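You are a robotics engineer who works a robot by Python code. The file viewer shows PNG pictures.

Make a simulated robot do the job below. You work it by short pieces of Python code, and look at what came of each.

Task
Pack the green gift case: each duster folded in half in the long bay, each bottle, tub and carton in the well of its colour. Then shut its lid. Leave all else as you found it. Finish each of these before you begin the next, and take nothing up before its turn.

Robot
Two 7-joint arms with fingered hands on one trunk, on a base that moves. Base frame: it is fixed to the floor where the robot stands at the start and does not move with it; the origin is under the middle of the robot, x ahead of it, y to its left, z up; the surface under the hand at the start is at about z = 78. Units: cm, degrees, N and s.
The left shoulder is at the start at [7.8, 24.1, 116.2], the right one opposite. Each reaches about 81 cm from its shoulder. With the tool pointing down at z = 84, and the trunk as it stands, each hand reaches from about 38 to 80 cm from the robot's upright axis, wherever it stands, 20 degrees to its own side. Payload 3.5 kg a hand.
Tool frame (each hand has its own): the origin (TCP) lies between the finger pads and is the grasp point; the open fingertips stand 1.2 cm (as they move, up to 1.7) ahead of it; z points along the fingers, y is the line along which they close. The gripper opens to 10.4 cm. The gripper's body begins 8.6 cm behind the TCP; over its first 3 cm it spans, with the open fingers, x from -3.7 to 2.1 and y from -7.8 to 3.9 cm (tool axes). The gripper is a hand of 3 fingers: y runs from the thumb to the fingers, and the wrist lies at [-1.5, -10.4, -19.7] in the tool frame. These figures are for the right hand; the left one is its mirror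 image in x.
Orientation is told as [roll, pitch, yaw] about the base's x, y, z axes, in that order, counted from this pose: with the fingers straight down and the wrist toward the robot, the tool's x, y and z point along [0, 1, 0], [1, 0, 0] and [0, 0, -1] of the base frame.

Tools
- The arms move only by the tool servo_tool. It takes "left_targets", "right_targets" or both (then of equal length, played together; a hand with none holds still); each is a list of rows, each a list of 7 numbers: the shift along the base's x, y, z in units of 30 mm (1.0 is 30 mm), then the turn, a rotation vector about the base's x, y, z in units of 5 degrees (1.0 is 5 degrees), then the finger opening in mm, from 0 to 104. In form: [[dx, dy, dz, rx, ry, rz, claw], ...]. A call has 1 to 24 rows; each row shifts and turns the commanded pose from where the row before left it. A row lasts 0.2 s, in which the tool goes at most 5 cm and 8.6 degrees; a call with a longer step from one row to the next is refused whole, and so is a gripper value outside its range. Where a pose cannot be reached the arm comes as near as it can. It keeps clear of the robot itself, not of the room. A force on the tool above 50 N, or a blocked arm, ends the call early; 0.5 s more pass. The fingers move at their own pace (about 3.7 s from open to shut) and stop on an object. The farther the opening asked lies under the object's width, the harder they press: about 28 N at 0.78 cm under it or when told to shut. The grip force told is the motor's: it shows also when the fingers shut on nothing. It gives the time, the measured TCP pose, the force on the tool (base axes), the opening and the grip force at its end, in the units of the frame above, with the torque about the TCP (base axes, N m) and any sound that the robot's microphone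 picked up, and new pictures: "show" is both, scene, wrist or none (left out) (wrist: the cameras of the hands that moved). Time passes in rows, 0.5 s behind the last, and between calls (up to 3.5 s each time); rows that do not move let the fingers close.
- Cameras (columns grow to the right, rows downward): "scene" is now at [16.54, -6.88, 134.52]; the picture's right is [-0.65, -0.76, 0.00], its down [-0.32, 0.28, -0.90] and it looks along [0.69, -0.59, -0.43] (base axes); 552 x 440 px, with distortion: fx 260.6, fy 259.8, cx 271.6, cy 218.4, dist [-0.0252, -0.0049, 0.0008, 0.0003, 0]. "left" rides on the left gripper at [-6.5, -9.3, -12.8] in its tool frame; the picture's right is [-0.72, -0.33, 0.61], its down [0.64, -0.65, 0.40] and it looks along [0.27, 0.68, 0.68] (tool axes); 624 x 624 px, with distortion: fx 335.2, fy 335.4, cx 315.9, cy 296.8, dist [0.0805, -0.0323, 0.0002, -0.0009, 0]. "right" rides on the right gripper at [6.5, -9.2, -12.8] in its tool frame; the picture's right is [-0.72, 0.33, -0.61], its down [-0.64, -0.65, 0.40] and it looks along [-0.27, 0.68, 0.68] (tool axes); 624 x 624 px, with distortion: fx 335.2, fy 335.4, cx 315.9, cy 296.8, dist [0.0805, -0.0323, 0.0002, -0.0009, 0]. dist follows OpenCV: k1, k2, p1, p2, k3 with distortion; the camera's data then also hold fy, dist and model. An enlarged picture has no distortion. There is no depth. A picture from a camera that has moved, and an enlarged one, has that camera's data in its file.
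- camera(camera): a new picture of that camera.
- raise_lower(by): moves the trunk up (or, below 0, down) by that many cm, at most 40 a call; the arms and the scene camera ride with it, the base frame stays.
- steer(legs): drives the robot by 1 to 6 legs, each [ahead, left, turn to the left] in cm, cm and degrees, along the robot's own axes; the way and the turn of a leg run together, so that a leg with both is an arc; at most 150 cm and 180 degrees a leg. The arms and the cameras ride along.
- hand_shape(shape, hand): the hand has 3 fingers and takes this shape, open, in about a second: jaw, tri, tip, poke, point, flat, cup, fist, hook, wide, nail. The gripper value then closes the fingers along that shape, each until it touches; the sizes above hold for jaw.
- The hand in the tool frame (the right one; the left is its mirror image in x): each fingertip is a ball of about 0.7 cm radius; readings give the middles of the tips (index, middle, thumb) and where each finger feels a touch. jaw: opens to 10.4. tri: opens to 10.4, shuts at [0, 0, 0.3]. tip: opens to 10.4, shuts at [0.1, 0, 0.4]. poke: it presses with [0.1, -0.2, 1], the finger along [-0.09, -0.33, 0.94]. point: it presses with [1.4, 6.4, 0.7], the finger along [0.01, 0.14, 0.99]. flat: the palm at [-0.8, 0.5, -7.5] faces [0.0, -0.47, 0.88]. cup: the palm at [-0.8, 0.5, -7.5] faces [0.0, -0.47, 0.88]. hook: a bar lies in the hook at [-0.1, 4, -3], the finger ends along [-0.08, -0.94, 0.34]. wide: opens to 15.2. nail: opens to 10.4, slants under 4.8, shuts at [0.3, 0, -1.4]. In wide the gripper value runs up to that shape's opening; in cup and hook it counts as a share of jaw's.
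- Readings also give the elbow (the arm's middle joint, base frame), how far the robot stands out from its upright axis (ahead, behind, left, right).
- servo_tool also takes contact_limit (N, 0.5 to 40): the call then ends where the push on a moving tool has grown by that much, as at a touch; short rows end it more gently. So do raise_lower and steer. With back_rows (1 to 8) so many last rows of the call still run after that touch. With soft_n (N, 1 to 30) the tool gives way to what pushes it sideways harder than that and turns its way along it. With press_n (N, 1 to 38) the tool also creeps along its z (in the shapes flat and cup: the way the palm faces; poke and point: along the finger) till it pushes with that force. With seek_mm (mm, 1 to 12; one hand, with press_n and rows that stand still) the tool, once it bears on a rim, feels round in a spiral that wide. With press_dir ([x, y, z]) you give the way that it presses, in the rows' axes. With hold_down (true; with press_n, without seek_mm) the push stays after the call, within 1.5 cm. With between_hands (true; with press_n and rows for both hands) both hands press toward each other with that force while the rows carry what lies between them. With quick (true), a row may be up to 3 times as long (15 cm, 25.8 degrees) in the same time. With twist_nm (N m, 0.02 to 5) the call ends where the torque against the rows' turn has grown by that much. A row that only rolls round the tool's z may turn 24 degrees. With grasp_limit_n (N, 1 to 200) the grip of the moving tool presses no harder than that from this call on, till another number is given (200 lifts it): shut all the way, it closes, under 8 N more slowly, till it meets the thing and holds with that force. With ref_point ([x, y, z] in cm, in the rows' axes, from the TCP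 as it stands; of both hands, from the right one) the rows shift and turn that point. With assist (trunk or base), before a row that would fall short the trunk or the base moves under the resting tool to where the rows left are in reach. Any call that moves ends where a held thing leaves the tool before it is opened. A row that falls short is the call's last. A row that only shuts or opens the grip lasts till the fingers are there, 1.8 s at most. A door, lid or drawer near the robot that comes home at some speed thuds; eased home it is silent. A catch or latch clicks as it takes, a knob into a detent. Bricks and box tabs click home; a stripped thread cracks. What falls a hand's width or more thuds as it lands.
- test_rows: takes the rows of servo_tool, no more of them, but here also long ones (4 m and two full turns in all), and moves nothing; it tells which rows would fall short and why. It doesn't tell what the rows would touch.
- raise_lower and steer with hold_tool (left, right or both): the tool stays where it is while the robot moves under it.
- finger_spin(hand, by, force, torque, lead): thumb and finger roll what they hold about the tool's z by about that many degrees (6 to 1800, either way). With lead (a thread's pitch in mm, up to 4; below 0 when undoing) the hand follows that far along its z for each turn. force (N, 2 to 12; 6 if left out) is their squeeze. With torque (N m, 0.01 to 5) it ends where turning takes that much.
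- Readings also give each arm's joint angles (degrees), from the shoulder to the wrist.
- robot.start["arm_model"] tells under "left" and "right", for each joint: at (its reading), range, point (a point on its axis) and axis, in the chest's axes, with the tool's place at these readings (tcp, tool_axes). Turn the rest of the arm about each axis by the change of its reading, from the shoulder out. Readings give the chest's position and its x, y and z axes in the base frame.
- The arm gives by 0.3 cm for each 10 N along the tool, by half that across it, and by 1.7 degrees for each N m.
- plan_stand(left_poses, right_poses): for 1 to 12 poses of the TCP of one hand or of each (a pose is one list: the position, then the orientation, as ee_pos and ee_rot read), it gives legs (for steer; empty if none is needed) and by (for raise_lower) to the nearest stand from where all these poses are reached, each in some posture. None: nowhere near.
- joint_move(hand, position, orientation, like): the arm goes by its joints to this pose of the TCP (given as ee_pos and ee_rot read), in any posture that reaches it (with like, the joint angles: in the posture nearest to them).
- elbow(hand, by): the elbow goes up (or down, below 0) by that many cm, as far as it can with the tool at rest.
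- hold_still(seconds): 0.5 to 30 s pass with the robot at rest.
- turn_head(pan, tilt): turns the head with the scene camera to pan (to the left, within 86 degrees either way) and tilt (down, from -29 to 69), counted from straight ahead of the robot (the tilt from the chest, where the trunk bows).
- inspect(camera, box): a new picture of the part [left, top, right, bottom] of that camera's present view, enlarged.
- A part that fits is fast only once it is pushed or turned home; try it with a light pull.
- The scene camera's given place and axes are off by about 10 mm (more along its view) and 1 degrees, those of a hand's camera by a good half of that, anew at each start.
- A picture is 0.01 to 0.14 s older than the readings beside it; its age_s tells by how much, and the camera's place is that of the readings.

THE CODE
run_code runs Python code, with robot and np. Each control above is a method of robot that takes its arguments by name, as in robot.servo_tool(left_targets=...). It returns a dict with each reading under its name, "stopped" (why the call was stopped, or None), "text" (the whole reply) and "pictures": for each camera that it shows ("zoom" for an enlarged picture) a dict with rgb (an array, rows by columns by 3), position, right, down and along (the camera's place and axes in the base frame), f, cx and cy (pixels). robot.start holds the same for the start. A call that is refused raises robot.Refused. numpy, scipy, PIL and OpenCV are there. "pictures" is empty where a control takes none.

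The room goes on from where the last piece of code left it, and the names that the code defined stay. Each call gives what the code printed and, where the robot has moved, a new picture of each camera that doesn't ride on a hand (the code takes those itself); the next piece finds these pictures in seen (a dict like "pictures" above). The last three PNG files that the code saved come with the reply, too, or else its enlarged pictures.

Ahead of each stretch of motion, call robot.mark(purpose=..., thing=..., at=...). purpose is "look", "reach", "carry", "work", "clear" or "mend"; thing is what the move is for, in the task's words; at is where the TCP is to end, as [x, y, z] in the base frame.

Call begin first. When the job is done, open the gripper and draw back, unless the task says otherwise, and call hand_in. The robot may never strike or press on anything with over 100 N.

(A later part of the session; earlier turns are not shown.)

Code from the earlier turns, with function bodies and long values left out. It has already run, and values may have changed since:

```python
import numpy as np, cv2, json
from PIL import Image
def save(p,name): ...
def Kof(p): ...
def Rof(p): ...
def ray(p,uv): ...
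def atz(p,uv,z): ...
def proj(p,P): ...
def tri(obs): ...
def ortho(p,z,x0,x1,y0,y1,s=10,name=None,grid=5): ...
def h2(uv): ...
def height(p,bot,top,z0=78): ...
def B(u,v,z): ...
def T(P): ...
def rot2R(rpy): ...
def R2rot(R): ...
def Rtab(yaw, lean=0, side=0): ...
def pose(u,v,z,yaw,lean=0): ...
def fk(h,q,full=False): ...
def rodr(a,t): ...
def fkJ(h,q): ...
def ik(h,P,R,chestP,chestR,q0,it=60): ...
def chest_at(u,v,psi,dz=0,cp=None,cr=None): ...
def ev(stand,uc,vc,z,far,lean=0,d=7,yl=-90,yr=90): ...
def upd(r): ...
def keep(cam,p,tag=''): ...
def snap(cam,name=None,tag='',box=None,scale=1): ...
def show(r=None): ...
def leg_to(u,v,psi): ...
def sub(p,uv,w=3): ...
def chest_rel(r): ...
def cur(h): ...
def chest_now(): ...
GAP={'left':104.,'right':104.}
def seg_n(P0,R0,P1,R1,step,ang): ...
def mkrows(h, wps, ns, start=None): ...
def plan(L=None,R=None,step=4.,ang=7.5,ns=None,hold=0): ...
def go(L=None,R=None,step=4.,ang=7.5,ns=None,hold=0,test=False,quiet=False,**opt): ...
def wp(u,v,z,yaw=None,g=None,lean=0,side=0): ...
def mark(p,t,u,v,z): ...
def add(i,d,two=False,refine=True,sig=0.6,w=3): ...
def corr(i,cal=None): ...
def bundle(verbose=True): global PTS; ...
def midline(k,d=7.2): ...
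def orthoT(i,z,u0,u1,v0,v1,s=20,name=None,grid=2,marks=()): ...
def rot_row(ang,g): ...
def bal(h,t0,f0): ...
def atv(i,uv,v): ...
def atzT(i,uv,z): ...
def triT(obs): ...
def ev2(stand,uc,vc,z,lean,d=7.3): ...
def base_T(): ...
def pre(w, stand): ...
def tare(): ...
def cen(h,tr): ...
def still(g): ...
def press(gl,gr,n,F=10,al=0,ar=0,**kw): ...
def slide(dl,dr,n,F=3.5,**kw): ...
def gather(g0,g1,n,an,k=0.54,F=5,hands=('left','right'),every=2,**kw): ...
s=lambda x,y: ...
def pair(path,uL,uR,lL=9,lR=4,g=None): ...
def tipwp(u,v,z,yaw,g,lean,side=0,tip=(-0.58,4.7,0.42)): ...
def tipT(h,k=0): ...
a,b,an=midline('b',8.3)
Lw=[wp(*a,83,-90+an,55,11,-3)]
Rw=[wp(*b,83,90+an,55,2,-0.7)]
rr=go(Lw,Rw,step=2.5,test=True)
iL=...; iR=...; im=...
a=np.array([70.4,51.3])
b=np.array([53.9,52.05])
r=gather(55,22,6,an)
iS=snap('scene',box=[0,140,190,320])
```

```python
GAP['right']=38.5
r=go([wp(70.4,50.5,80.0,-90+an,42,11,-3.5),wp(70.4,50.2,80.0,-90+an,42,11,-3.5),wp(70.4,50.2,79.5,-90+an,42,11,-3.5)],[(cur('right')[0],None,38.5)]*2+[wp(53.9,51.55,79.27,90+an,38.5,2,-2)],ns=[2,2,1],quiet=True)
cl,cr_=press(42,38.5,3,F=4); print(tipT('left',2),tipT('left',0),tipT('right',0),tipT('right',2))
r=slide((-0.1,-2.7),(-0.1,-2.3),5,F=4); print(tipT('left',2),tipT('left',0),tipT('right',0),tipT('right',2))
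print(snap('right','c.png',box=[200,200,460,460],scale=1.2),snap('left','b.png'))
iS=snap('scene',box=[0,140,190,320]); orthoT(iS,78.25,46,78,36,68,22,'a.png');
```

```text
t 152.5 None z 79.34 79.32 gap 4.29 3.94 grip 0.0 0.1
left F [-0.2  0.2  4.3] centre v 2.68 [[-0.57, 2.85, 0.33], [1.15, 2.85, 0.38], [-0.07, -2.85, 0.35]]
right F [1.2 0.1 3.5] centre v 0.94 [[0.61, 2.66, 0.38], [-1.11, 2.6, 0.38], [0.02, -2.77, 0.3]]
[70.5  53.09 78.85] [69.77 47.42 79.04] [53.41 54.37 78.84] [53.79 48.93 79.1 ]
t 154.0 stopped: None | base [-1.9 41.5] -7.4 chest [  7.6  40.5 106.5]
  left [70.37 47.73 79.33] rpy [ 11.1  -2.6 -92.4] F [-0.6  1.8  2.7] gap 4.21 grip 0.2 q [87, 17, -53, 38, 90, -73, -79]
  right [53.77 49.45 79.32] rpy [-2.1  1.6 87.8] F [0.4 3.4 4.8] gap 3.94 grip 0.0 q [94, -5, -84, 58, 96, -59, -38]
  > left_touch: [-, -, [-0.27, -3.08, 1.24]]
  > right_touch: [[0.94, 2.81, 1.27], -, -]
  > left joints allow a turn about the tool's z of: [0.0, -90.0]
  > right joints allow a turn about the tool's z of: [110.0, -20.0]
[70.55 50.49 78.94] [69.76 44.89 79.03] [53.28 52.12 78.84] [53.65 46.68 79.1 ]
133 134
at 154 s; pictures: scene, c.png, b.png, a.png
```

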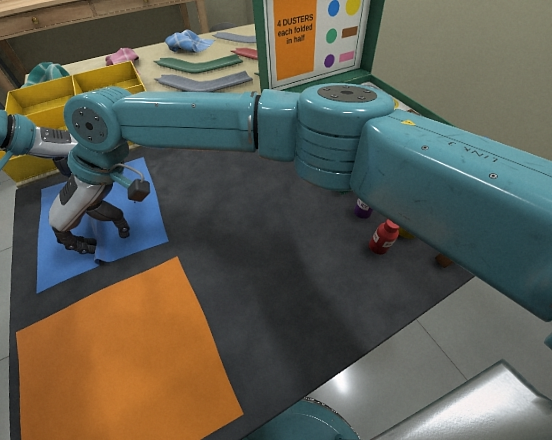

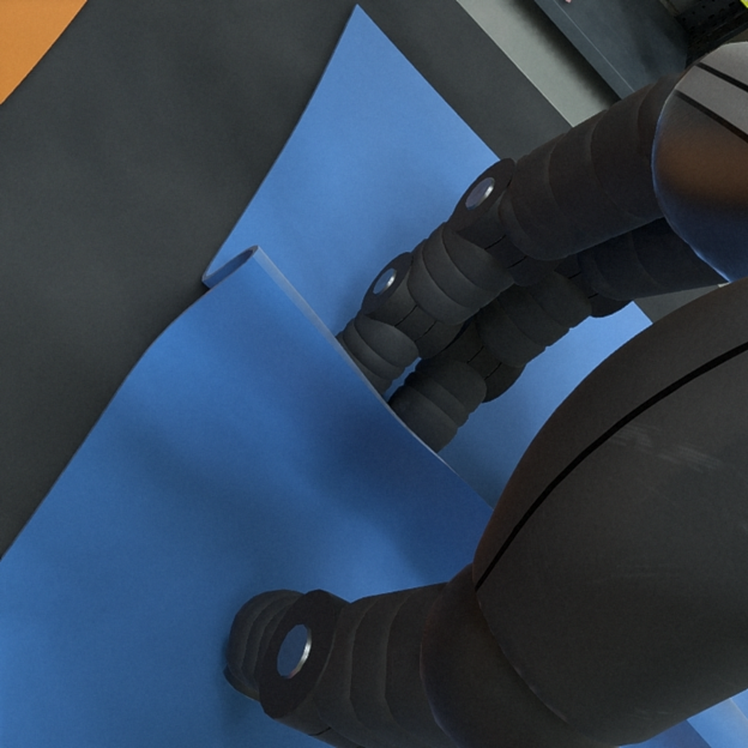

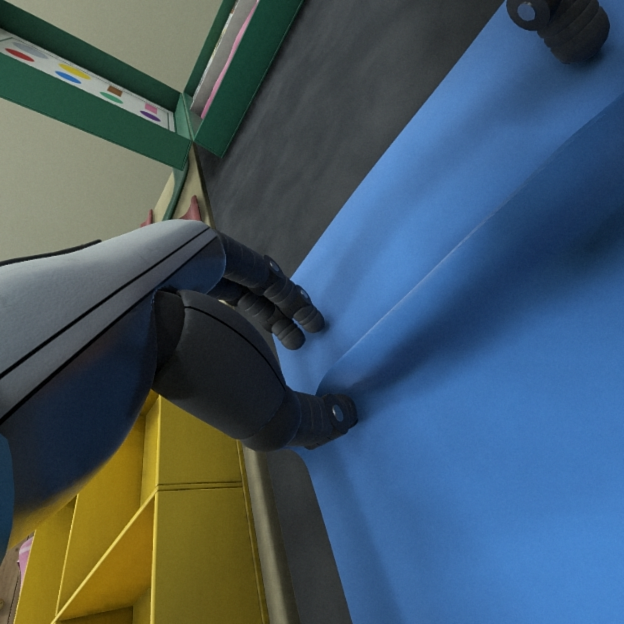

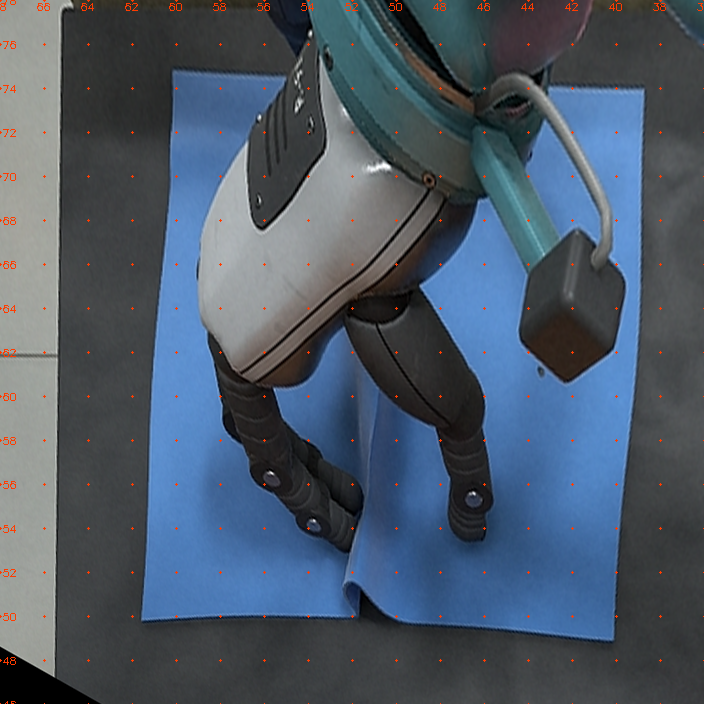

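```python
r=slide((-0.05,-1.2),(-0.07,-1.8),3,F=4); tl=tipT('left',2); trr=tipT('right',0); print(tl,trr)
pl=T(cur('left')[0]); pr=T(cur('right')[0])
n=7
kw={}
for h,w,g0 in (('left',wp(pl[0]+0.08,tl[1]-0.7,79.42,-90+an,0,11,-2),42),('right',wp(pr[0]+0.08,trr[1]-0.7,79.36,90+an,0,2,0.5),38.5)):
    rows,_=mkrows(h,[w],[n]); kw[h+'_targets']=[row[:6]+[float(g0*(1-(k+1)/n))] for k,row in enumerate(rows)]+[still(0)]
r=upd(robot.servo_tool(**kw,grasp_limit_n=15)); GAP.update(left=0.,right=0.); show(); print(r['left_fingertips'],r['right_fingertips'])
print(snap('right','c.png',box=[200,200,460,460],scale=1.2),snap('left','b.png',box=[220,220,480,480],scale=1.2))
iS=snap('scene',box=[0,140,190,320]); orthoT(iS,78.25,46,78,36,68,22,'a.png');
```

```text
t 155.2 stopped: None | base [-1.9 41.5] -7.4 chest [  7.5  40.5 106.5]
  left [70.28 46.6  79.37] rpy [ 11.1  -2.5 -92.4] F [-0.4  3.   5.1] gap 4.25 grip 0.1 q [87, 16, -53, 38, 89, -72, -78]
  right [53.73 47.59 79.32] rpy [-2.2  1.7 87.8] F [0.  3.1 4. ] gap 3.86 grip 0.1 q [94, -2, -84, 62, 96, -60, -38]
  > left_touch: [-, -, [-0.42, -3.4, 1.22]]
  > right_touch: [[1.13, 2.59, 1.15], -, -]
  > left joints allow a turn about the tool's z of: [0.0, -90.0]
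  > right joints allow a turn about the tool's z of: [120.0, -30.0]
[70.39 49.52 78.99] [53.28 50.11 78.88]
t 157.4 stopped: None | base [-1.9 41.5] -7.4 chest [  7.6  40.5 106.5]
  left [70.29 48.65 79.22] rpy [ 11.3  -2.2 -91.9] F [-0.1 -1.5 -0.1] gap 1.01 grip 15.0 q [86, 19, -52, 40, 89, -73, -78]
  right [53.85 49.38 79.31] rpy [-2.1 -0.2 87.8] F [0.7 1.2 2.7] gap 0.2 grip 0.0 q [93, -4, -83, 59, 96, -58, -39]
  > left joints allow a turn about the tool's z of: [10.0, -100.0]
  > right joints allow a turn about the tool's z of: [120.0, -20.0]
[[-0.62, 1.1, 0.3], [1.06, 0.79, 0.21], [-0.1, -0.35, 0.08]] [[0.56, 0.5, 0.39], [-1.05, 0.45, 0.44], [0.0, -1.28, 0.24]]
136 137
at 159 s; pictures: scene, c.png, b.png, a.png
```

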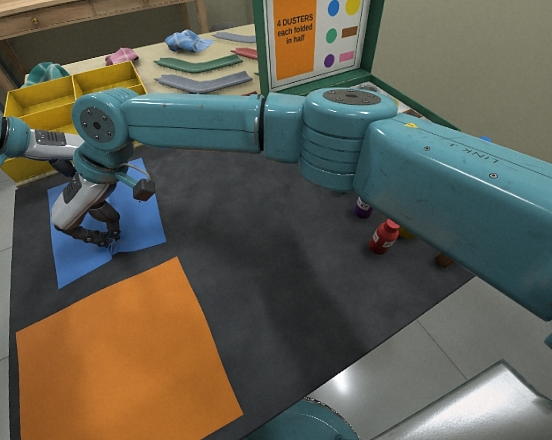

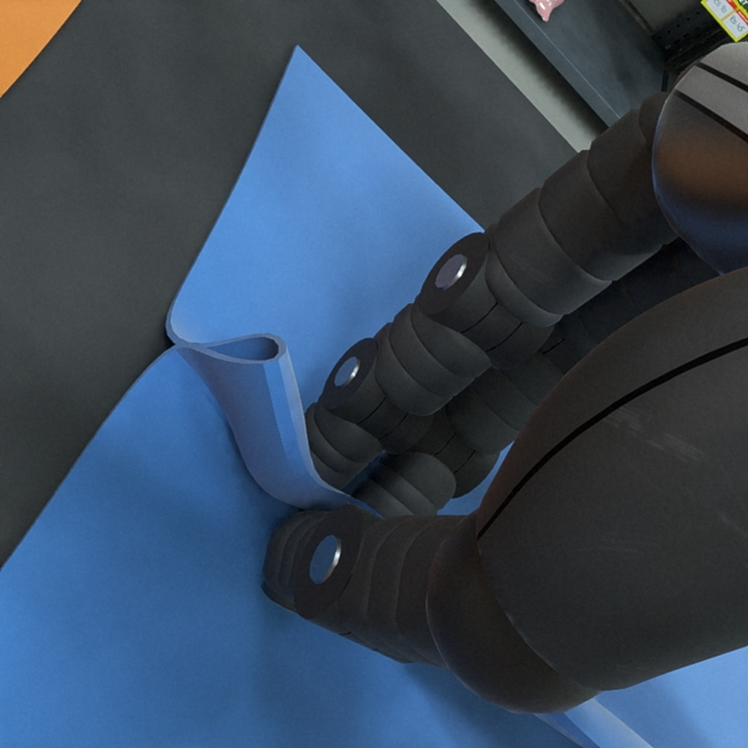

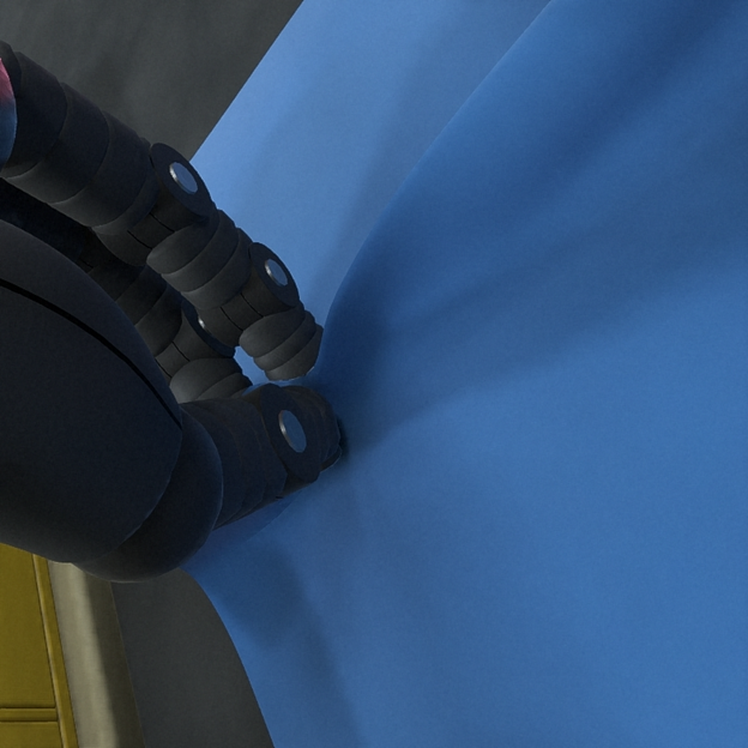

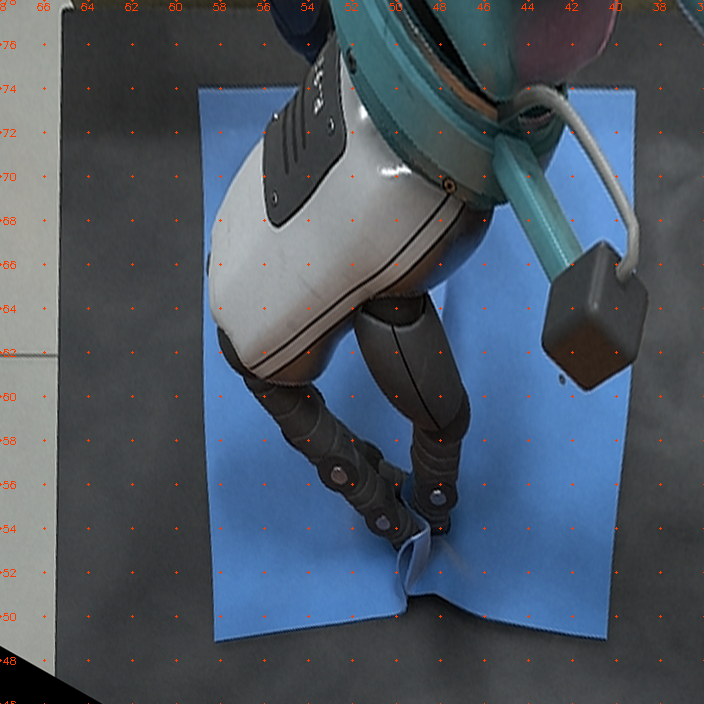

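```python
print(snap('right','a.png'),snap('right','c.png',box=[420,440,604,624],scale=1.3),snap('left','b.png'))
```

```text
139 140 141
at 159 s; pictures: a.png, c.png, b.png
```

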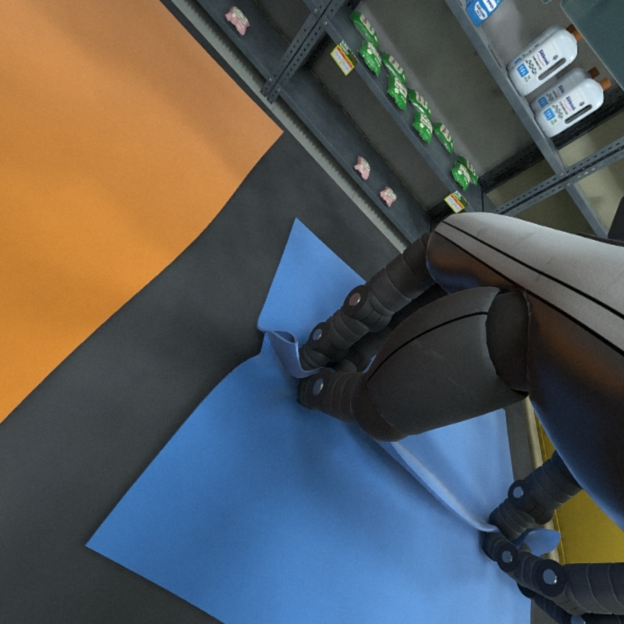

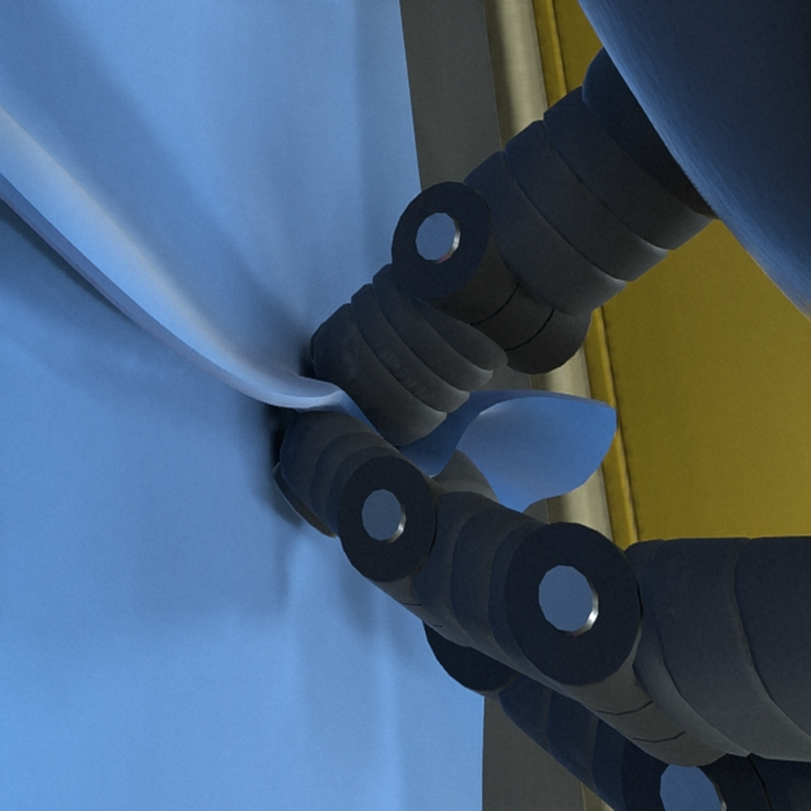

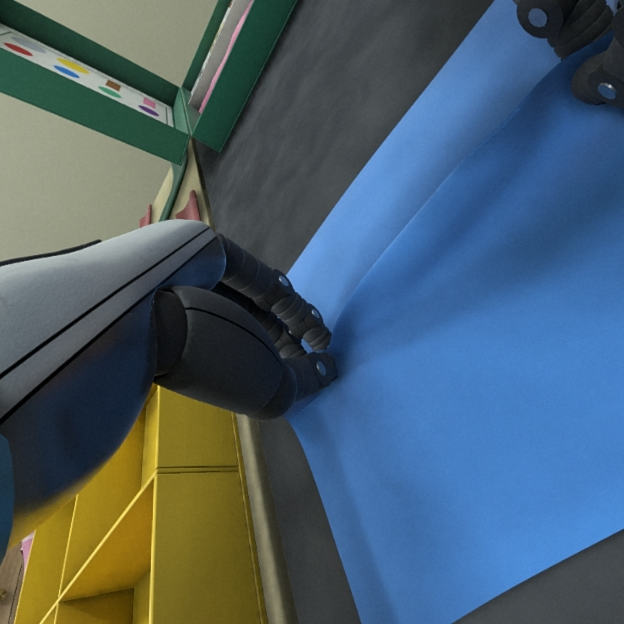

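```python
mark('carry','blue duster',65.3,-5.5,82)
r=go([wp(70.25,48.65,80.6,-91.9,0,11,-2),wp(70.1,48.7,83,-91.5,0,11,-1)],[wp(53.9,49.35,80.6,87.8,0,2,0),wp(53.8,49.2,83,88.5,0,2,0)],ns=[2,3]); print(r['left_fingertips'],r['right_fingertips'])
print(snap('right','a.png'),snap('right','c.png',box=[420,440,604,624],scale=1.1),snap('left','b.png'))
```

```text
t 160.1 stopped: None | base [-1.9 41.5] -7.4 chest [  7.6  40.4 106.4]
  left [70.12 48.81 82.99] rpy [ 11.   -0.6 -91.8] F [-0.6 -0.3 -0.4] gap 0.74 grip 14.8 q [89, 20, -53, 44, 88, -76, -73]
  right [53.8  49.12 82.88] rpy [-1.6 -0.2 88.3] F [-0.5  0.7  0.1] gap 0.0 grip 15.1 q [98, -3, -85, 61, 102, -60, -38]
  > left joints allow a turn about the tool's z of: [10.0, -90.0]
  > right joints allow a turn about the tool's z of: [120.0, -30.0]
[[-0.74, 0.92, 0.25], [1.12, 0.61, 0.16], [-0.1, -0.35, 0.08]] [[0.78, -0.01, 0.26], [-1.02, 0.16, 0.4], [-0.07, -1.0, 0.41]]
142 143 144
at 160 s; pictures: scene, a.png, c.png, b.png
```

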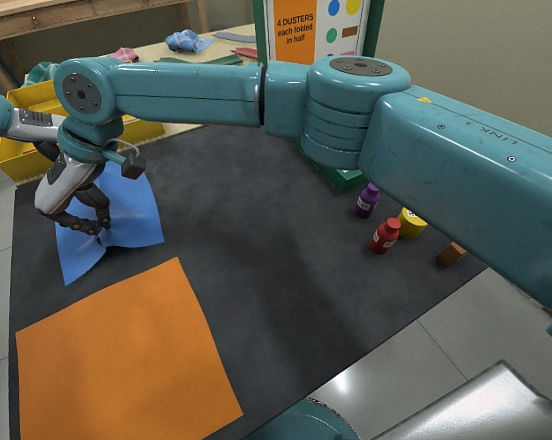

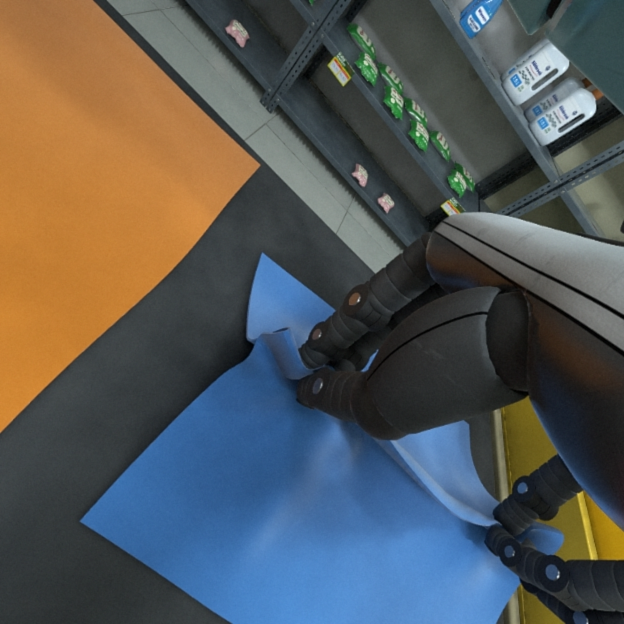

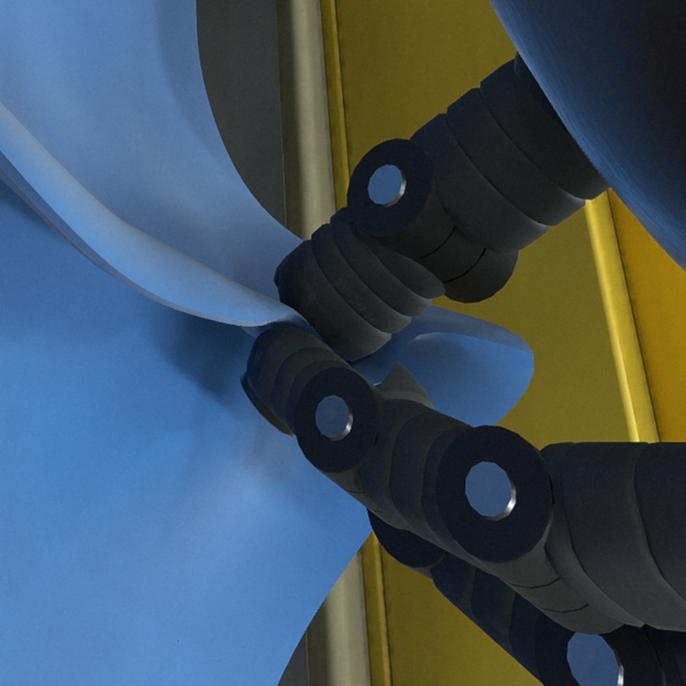

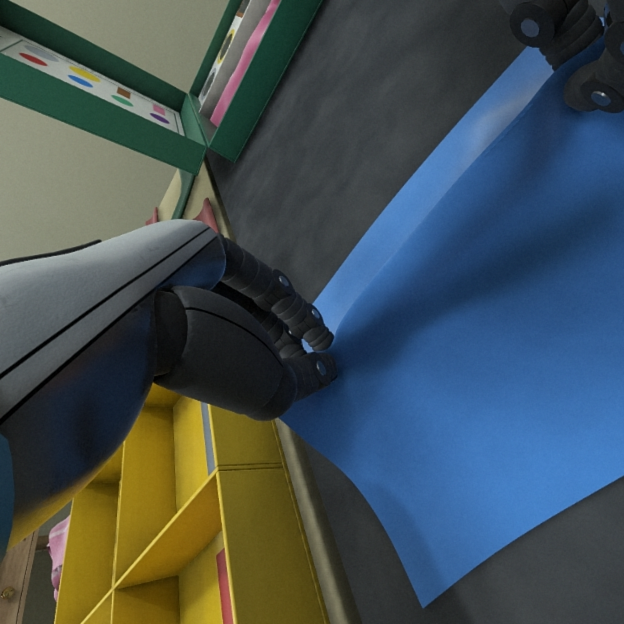

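```python
BAY=(-2.2,3,-7.4)
Lw=[wp(69.5,48.9,87,-91,0,11)]; Rw=[wp(53.2,49.1,87,89,0,3)]
r=go(Lw,Rw,step=1.1); print(r['left_fingertips'],r['right_fingertips'])
if not r['stopped']:
    Lw=[wp(67.5,49.1,90.3,-90,0,10),pre(wp(65.6,11.5,91.3,-90,0,10),BAY)]; Rw=[wp(51.2,49.1,90.3,90,0,4),pre(wp(49.25,11.5,91.3,90,0,4),BAY)]
    r=go(Lw,Rw,step=1.3); print(r['left_fingertips'],r['right_fingertips'])
print(snap('right','a.png'),snap('right','c.png',box=[420,440,604,624],scale=1.1),snap('left','b.png'))
```

```text
t 161.4 stopped: None | base [-1.9 41.5] -7.4 chest [  7.6  40.4 106.4]
  left [69.5  48.8  86.96] rpy [ 10.8   0.2 -90.8] F [-0.4 -0.7 -0.5] gap 0.74 grip 15.2 q [92, 22, -52, 50, 87, -80, -66]
  right [53.28 49.06 87.01] rpy [-3.  -0.1 89.1] F [-0.2  0.3 -0.2] gap 0.0 grip 15.1 q [102, -2, -83, 65, 102, -62, -35]
  > left joints allow a turn about the tool's z of: [10.0, -90.0]
  > right joints allow a turn about the tool's z of: [120.0, -30.0]
[[-0.74, 0.92, 0.25], [1.12, 0.61, 0.16], [-0.1, -0.35, 0.08]] [[0.78, -0.01, 0.26], [-1.02, 0.16, 0.4], [-0.07, -1.0, 0.41]]
t 163.1 stopped: None | base [-1.9 41.5] -7.4 chest [  7.6  40.4 106.5]
  left [65.85 50.02 91.38] rpy [ 10.3   0.  -90.3] F [-0.1 -0.8 -0.6] gap 0.74 grip 15.3 q [92, 30, -52, 66, 90, -83, -55]
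  right [49.45 50.01 91.26] rpy [-4.3  0.  90. ] F [-0.2  0.3  0.3] gap 0.0 grip 14.8 q [108, 1, -83, 76, 101, -62, -25]
  > left joints allow a turn about the tool's z of: [30.0, -100.0]
  > right joints allow a turn about the tool's z of: [120.0, -40.0]
[[-0.74, 0.92, 0.25], [1.12, 0.61, 0.16], [-0.1, -0.35, 0.08]] [[0.78, -0.01, 0.26], [-1.02, 0.16, 0.4], [-0.07, -1.0, 0.41]]
145 146 147
at 164 s; pictures: scene, a.png, c.png, b.png
```

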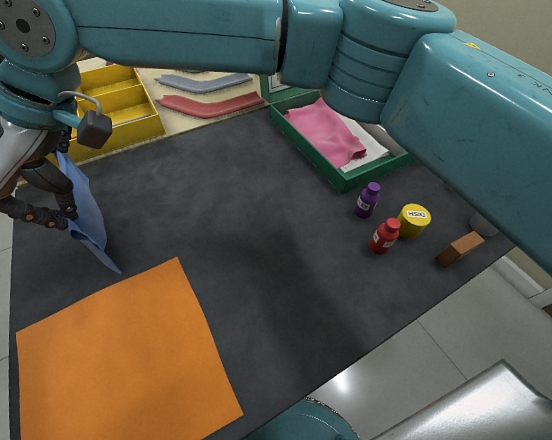

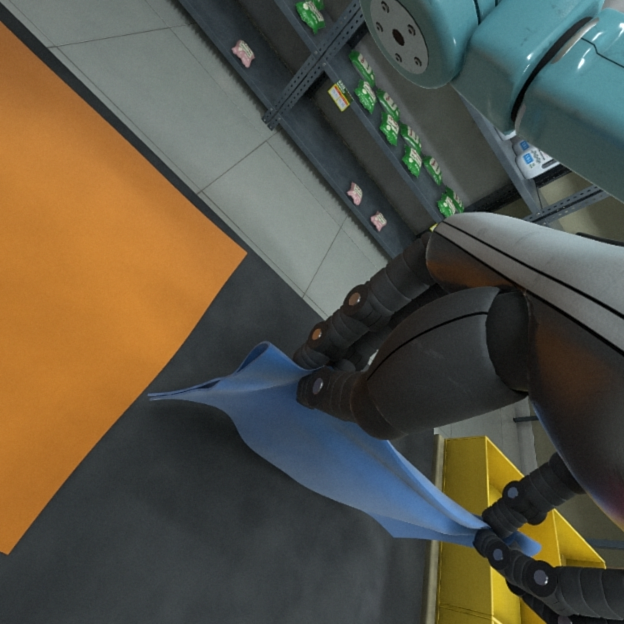

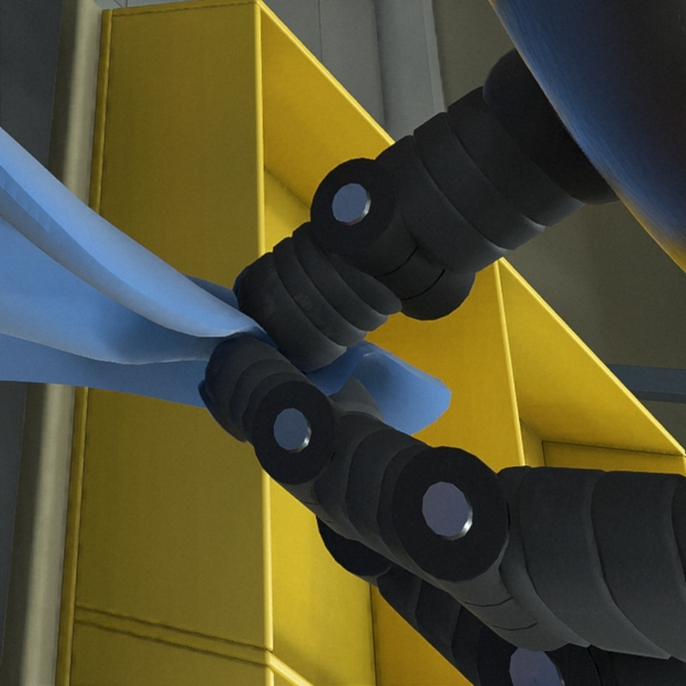

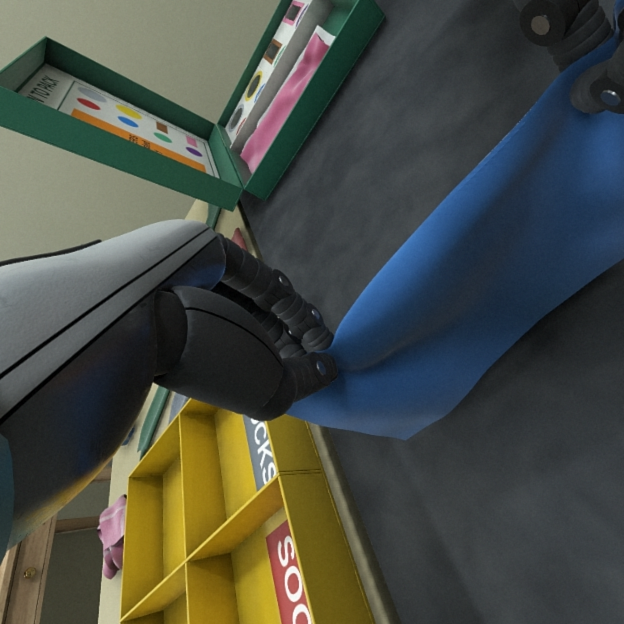

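```python
r=upd(robot.steer(legs=[leg_to(*BAY)])); show(); keep('scene',r['pictures']['scene'])
i1=snap('right'); i2=snap('left')
if not r['stopped']:
    Lw,Rw=pair([(9,89.6),(5,88.7),(1.5,87.2),(-1,85.8)],65.4,49.05,10,4)
    r=go(Lw,Rw,step=1.4)
print(snap('right','c.png'),snap('left','b.png'),snap('scene','a.png',box=[80,120,260,290],scale=1.5))
```

```text
t 166.7 stopped: None | base [-2.1  3.8] -7.3 chest [  7.3   2.5 106.5]
  left [65.67 11.82 91.31] rpy [ 10.2   0.  -90.4] F [-0.5 -0.1 -0.5] gap 0.74 grip 15.4 q [92, 29, -52, 66, 90, -83, -55]
  right [49.23 11.92 91.3 ] rpy [-4.2  0.  89.9] F [-0.3  0.2  0.3] gap 0.0 grip 14.9 q [108, 1, -83, 76, 101, -62, -25]
t 170.0 stopped: None | base [-2.1  3.8] -7.3 chest [  7.3   2.5 106.5]
  left [65.44 -1.03 85.74] rpy [ 10.2   0.  -90. ] F [-0.9  0.2 -0.6] gap 0.74 grip 14.7 q [90, 12, -57, 57, 81, -73, -50]
  right [49.05 -1.04 85.78] rpy [-4.2  0.  89.9] F [-0.6  0.5  0.9] gap 0.0 grip 14.5 q [100, 23, -83, 93, 100, -61, -33]
  > left joints allow a turn about the tool's z of: [20.0, -100.0]
  > right joints allow a turn about the tool's z of: [200.0, -130.0]
151 152 153
at 170 s; pictures: scene, c.png, b.png, a.png
```

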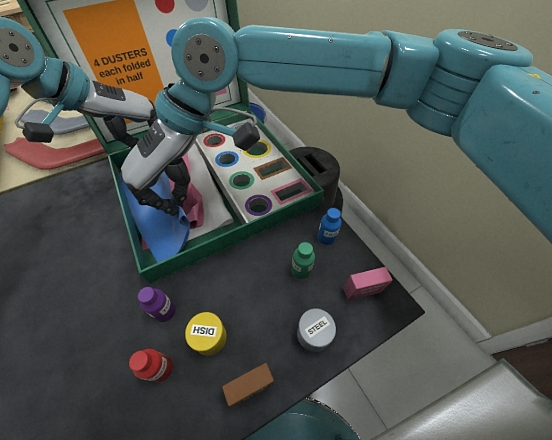

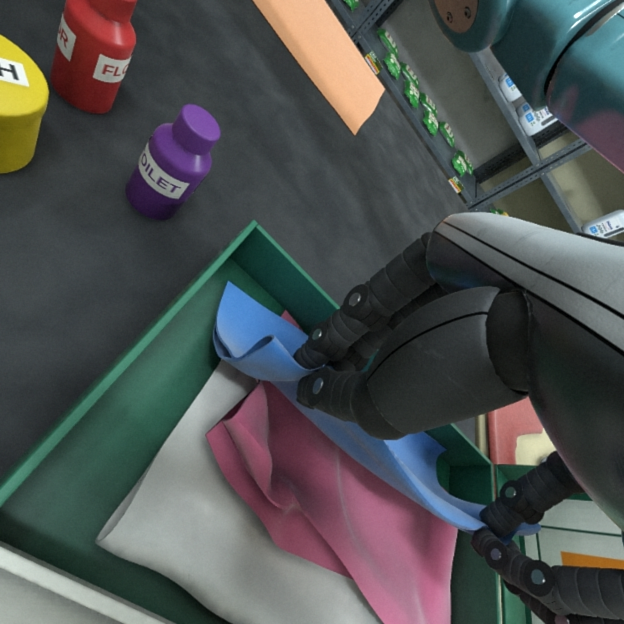

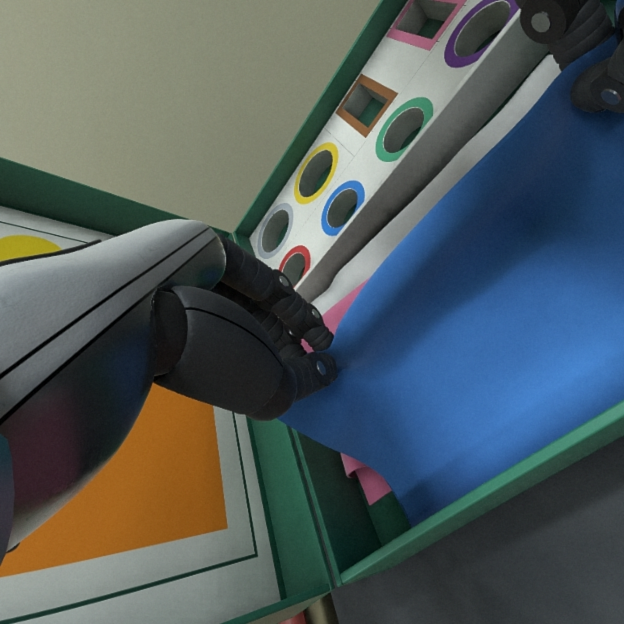

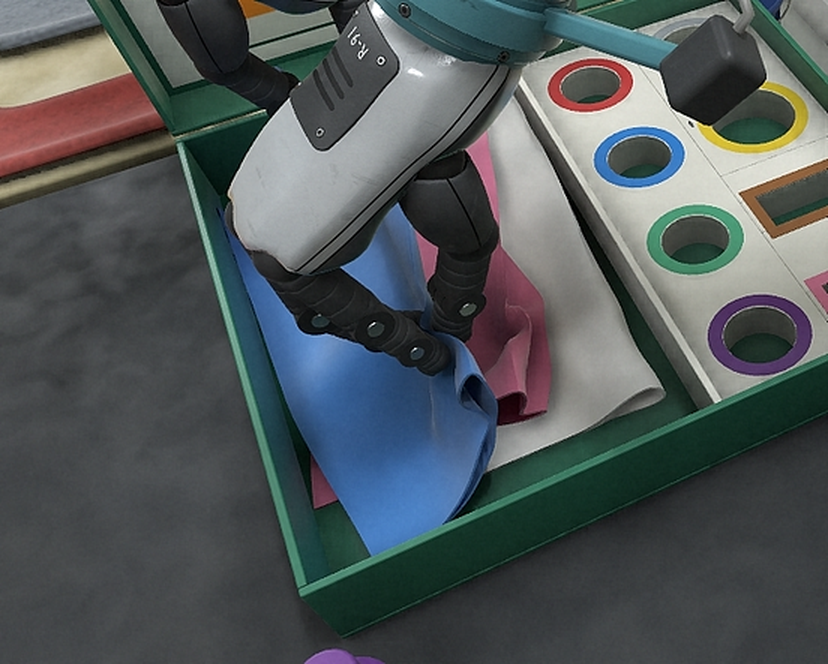

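```python
Lw=[wp(65.4,-4.2,84.0,-90,None,11),wp(65.3,-6.8,82.2,-91,None,12)]; Rw=[wp(49.05,-3.3,84.3,90,None,4,9),wp(49.05,-5.2,83.0,92,None,4,20)]
rr=go(Lw,Rw,step=1.1,ang=4,test=True)
if 'every row' in rr['text']:
    r=go(Lw,Rw,step=1.1,ang=4)
    print(snap('right','c.png'),snap('left','b.png'),snap('scene','a.png',box=[90,120,270,290],scale=1.5))
```

```text
7 rows; every row is in reach
left fingertips at the last pose, as now bent (base frame): [[58.6, -28.3, 81.9], [60.3, -28.6, 82.3], [59.5, -27.2, 82.3]]
right fingertips at the last pose, as now bent (base frame): [[44.0, -20.5, 82.7], [45.8, -20.9, 82.7], [44.6, -21.7, 82.4]]
t 171.9 stopped: None | base [-2.1  3.8] -7.3 chest [  7.3   2.5 106.5]
  left [65.25 -6.84 82.3 ] rpy [ 11.7   0.2 -90.8] F [-1.1  0.1 -0.7] gap 0.74 grip 15.3 q [89, 3, -59, 47, 77, -67, -53]
  right [49.02 -5.19 83.  ] rpy [ -4.5 -19.7  92.3] F [0.2 1.  0.5] gap 0.0 grip 15.4 q [84, 35, -73, 92, 116, -54, -60]
  > left joints allow a turn about the tool's z of: [10.0, -120.0]
  > right joints allow a turn about the tool's z of: [30.0, -130.0]
154 155 156
at 173 s; pictures: scene, c.png, b.png, a.png
```

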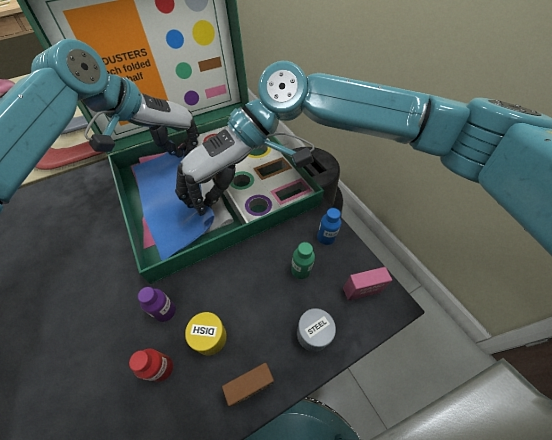

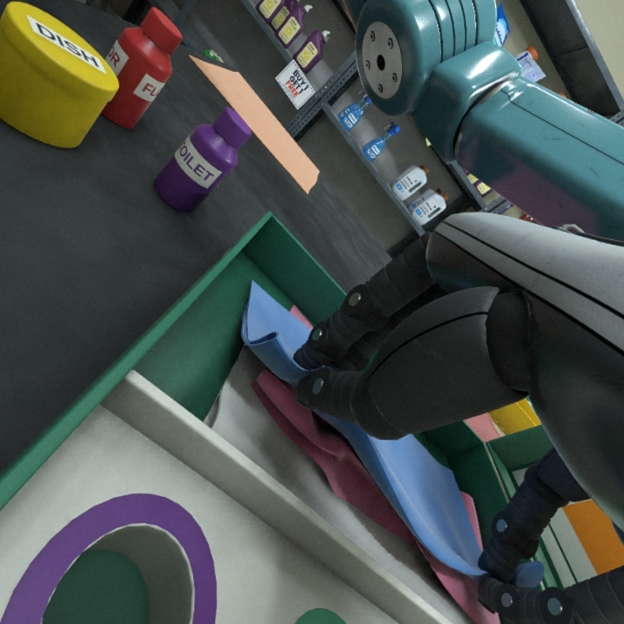

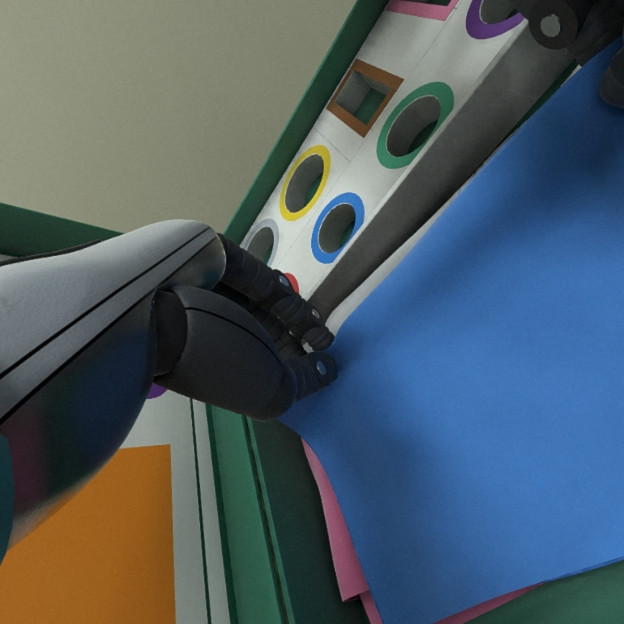

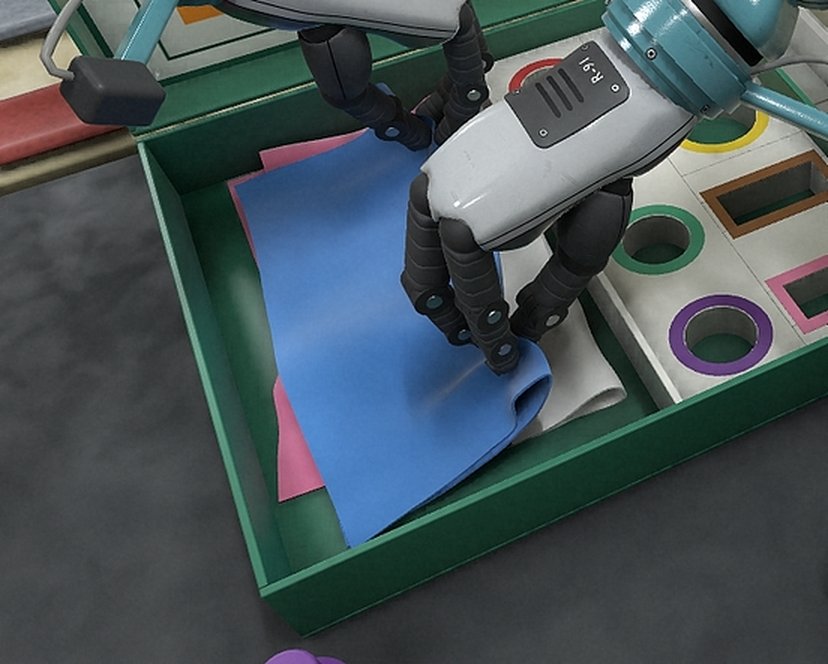

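```python
mark('clear','blue duster',62,4,91)
r=go([wp(65.25,-6.85,82.3,None,20)],[wp(49.0,-5.2,83.0,None,20)],ns=[2],quiet=True)
Lw=[wp(65.25,-7.9,83.3,-91,20,12),wp(65,-8,86.5,-91,30,12),wp(62,4,91,-90,42,6)]; Rw=[wp(48.9,-7.9,83.6,92,20,4,16),wp(48.9,-8.3,86.5,91,30,4,10),wp(46,4,91,90,42,2,0)]
r=go(Lw,Rw,step=[1,2,3])
iR=snap('right','c.png'); iL=snap('left','b.png'); iS=snap('scene',box=[100,120,280,290]); print(iR,iL,iS)
im=np.hstack([orthoT(iL,80,40,74,-13,9,22),orthoT(iS,80,40,74,-13,9,22)]); Image.fromarray(im).save('a.png')
```

```text
t 176.4 stopped: None | base [-2.1  3.8] -7.3 chest [  7.2   2.4 106.6]
  left [61.96  3.99 90.96] rpy [  6.2   0.  -90.4] F [-0.8 -0.4  0.1] gap 4.02 grip 0.0 q [92, 22, -54, 70, 87, -82, -43]
  right [46.04  3.98 91.03] rpy [-2.4  0.1 89.7] F [-0.6  0.1  0.6] gap 4.06 grip 0.1 q [106, 17, -82, 94, 102, -62, -22]
  > left joints allow a turn about the tool's z of: [40.0, -80.0]
  > right joints allow a turn about the tool's z of: [190.0, -100.0]
157 158 159
at 176 s; pictures: scene, c.png, b.png, a.png
```

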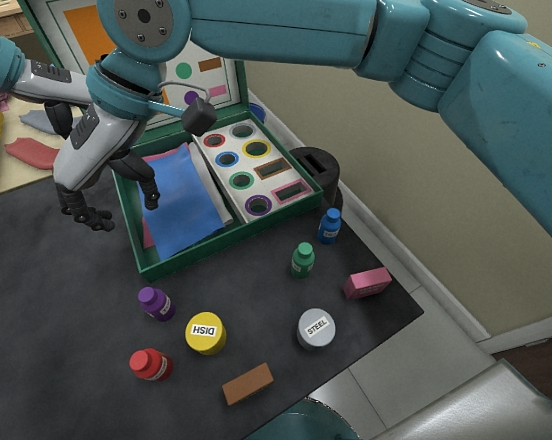

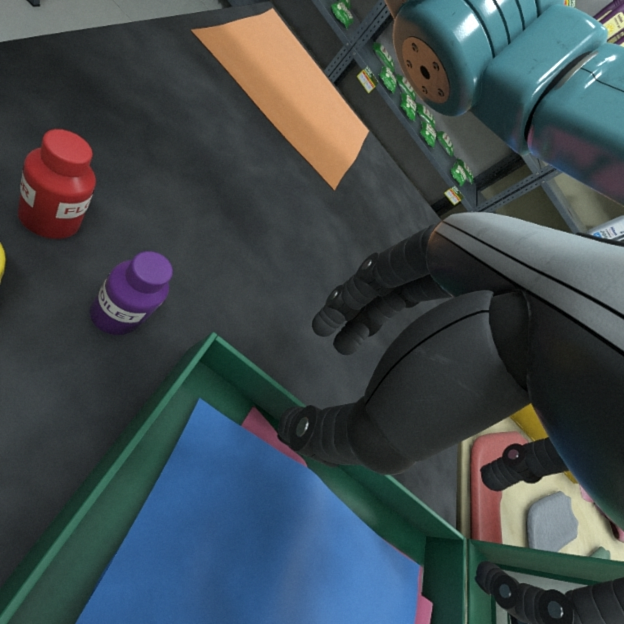

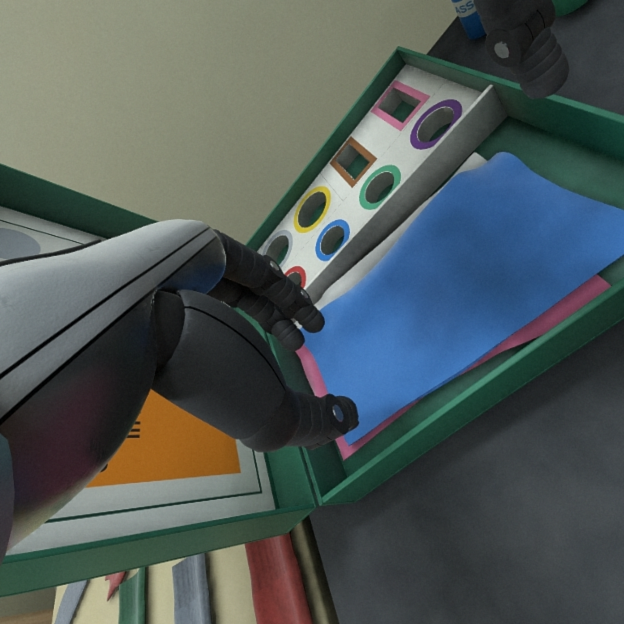

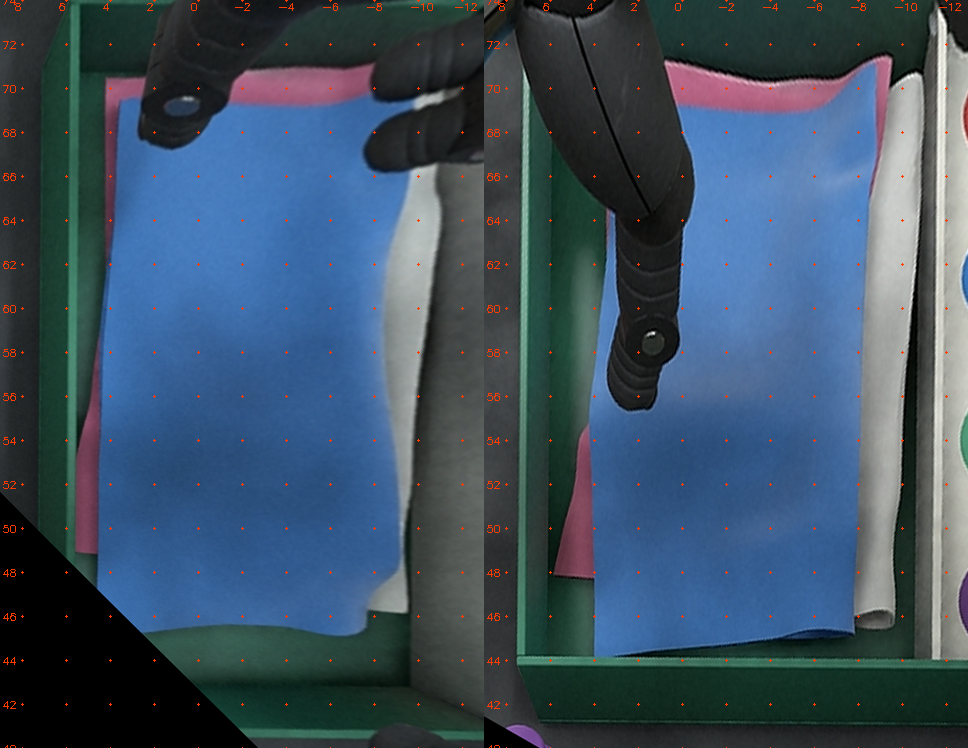

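```python
a,b,an=midline('o',8.3); print(a,b,an)
mark('reach','orange duster',a[0],a[1]+0.7,79.3)
r=upd(robot.steer(legs=[leg_to(-9,48,-4)])); show(); i0=keep('scene',r['pictures']['scene'])
Lw=[wp(a[0],a[1]+0.7,83,-90+an,42,0,-3)]; Rw=[wp(b[0],b[1]+0.7,83,90+an,42,0,-2)]
rr=go(Lw,Rw,step=3,test=True)
if 'every row' in rr['text']:
    r=go(Lw,Rw,step=3)
    iL=snap('left'); iR=snap('right'); iS=snap('scene'); print(iL,iR)
    ms=[PTS['o'+k] for k in('FL','FR','NL','NR')]
    im=np.hstack([orthoT(iL,78.25,16,48,36,68,15,marks=ms),orthoT(iR,78.25,16,48,36,68,15,marks=ms),orthoT(i0,78.25,16,48,36,68,15,marks=ms)]); Image.fromarray(im).save('a.png')
```

```text
[40.71417777 52.03181328] [24.11461801 51.91091809] 0.41727985014794783
t 179.3 stopped: None | base [-8.5 48.7] -4.1 chest [  0.7  48.  106.6]
  left [55.29 52.77 90.99] rpy [  6.1   0.1 -87.1] F [-0.5  0.   0.1] gap 4.02 grip 0.2 q [92, 22, -54, 70, 87, -82, -43]
  right [39.37 51.82 91.04] rpy [-2.4  0.  93.1] F [-0.1 -0.3  0.5] gap 4.06 grip 0.0 q [106, 17, -82, 94, 102, -62, -22]
6 rows; every row is in reach
left fingertips at the last pose, as now bent (base frame): [[54.2, 34.1, 82.8], [55.8, 33.6, 82.8], [56.6, 39.3, 82.6]]
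right fingertips at the last pose, as now bent (base frame): [[40.3, 44.7, 82.5], [41.9, 44.2, 82.5], [39.0, 39.1, 82.8]]
t 181.0 stopped: None | base [-8.5 48.7] -4.1 chest [  0.7  48.1 106.6]
  left [40.69 52.78 83.  ] rpy [  0.1  -2.9 -89.6] F [ 0.3 -0.1  0.5] gap 4.02 grip 0.1 q [72, 37, -54, 108, 85, -75, -26]
  right [24.15 52.62 83.  ] rpy [ 0.   1.8 90.5] F [-0.1  0.1  0.4] gap 4.06 grip 0.0 q [101, 18, -93, 126, 75, -55, 17]
  > left joints allow a turn about the tool's z of: [160.0, -120.0]
  > right joints allow a turn about the tool's z of: [10.0, -170.0]
161 162
at 181 s; pictures: scene, a.png
```

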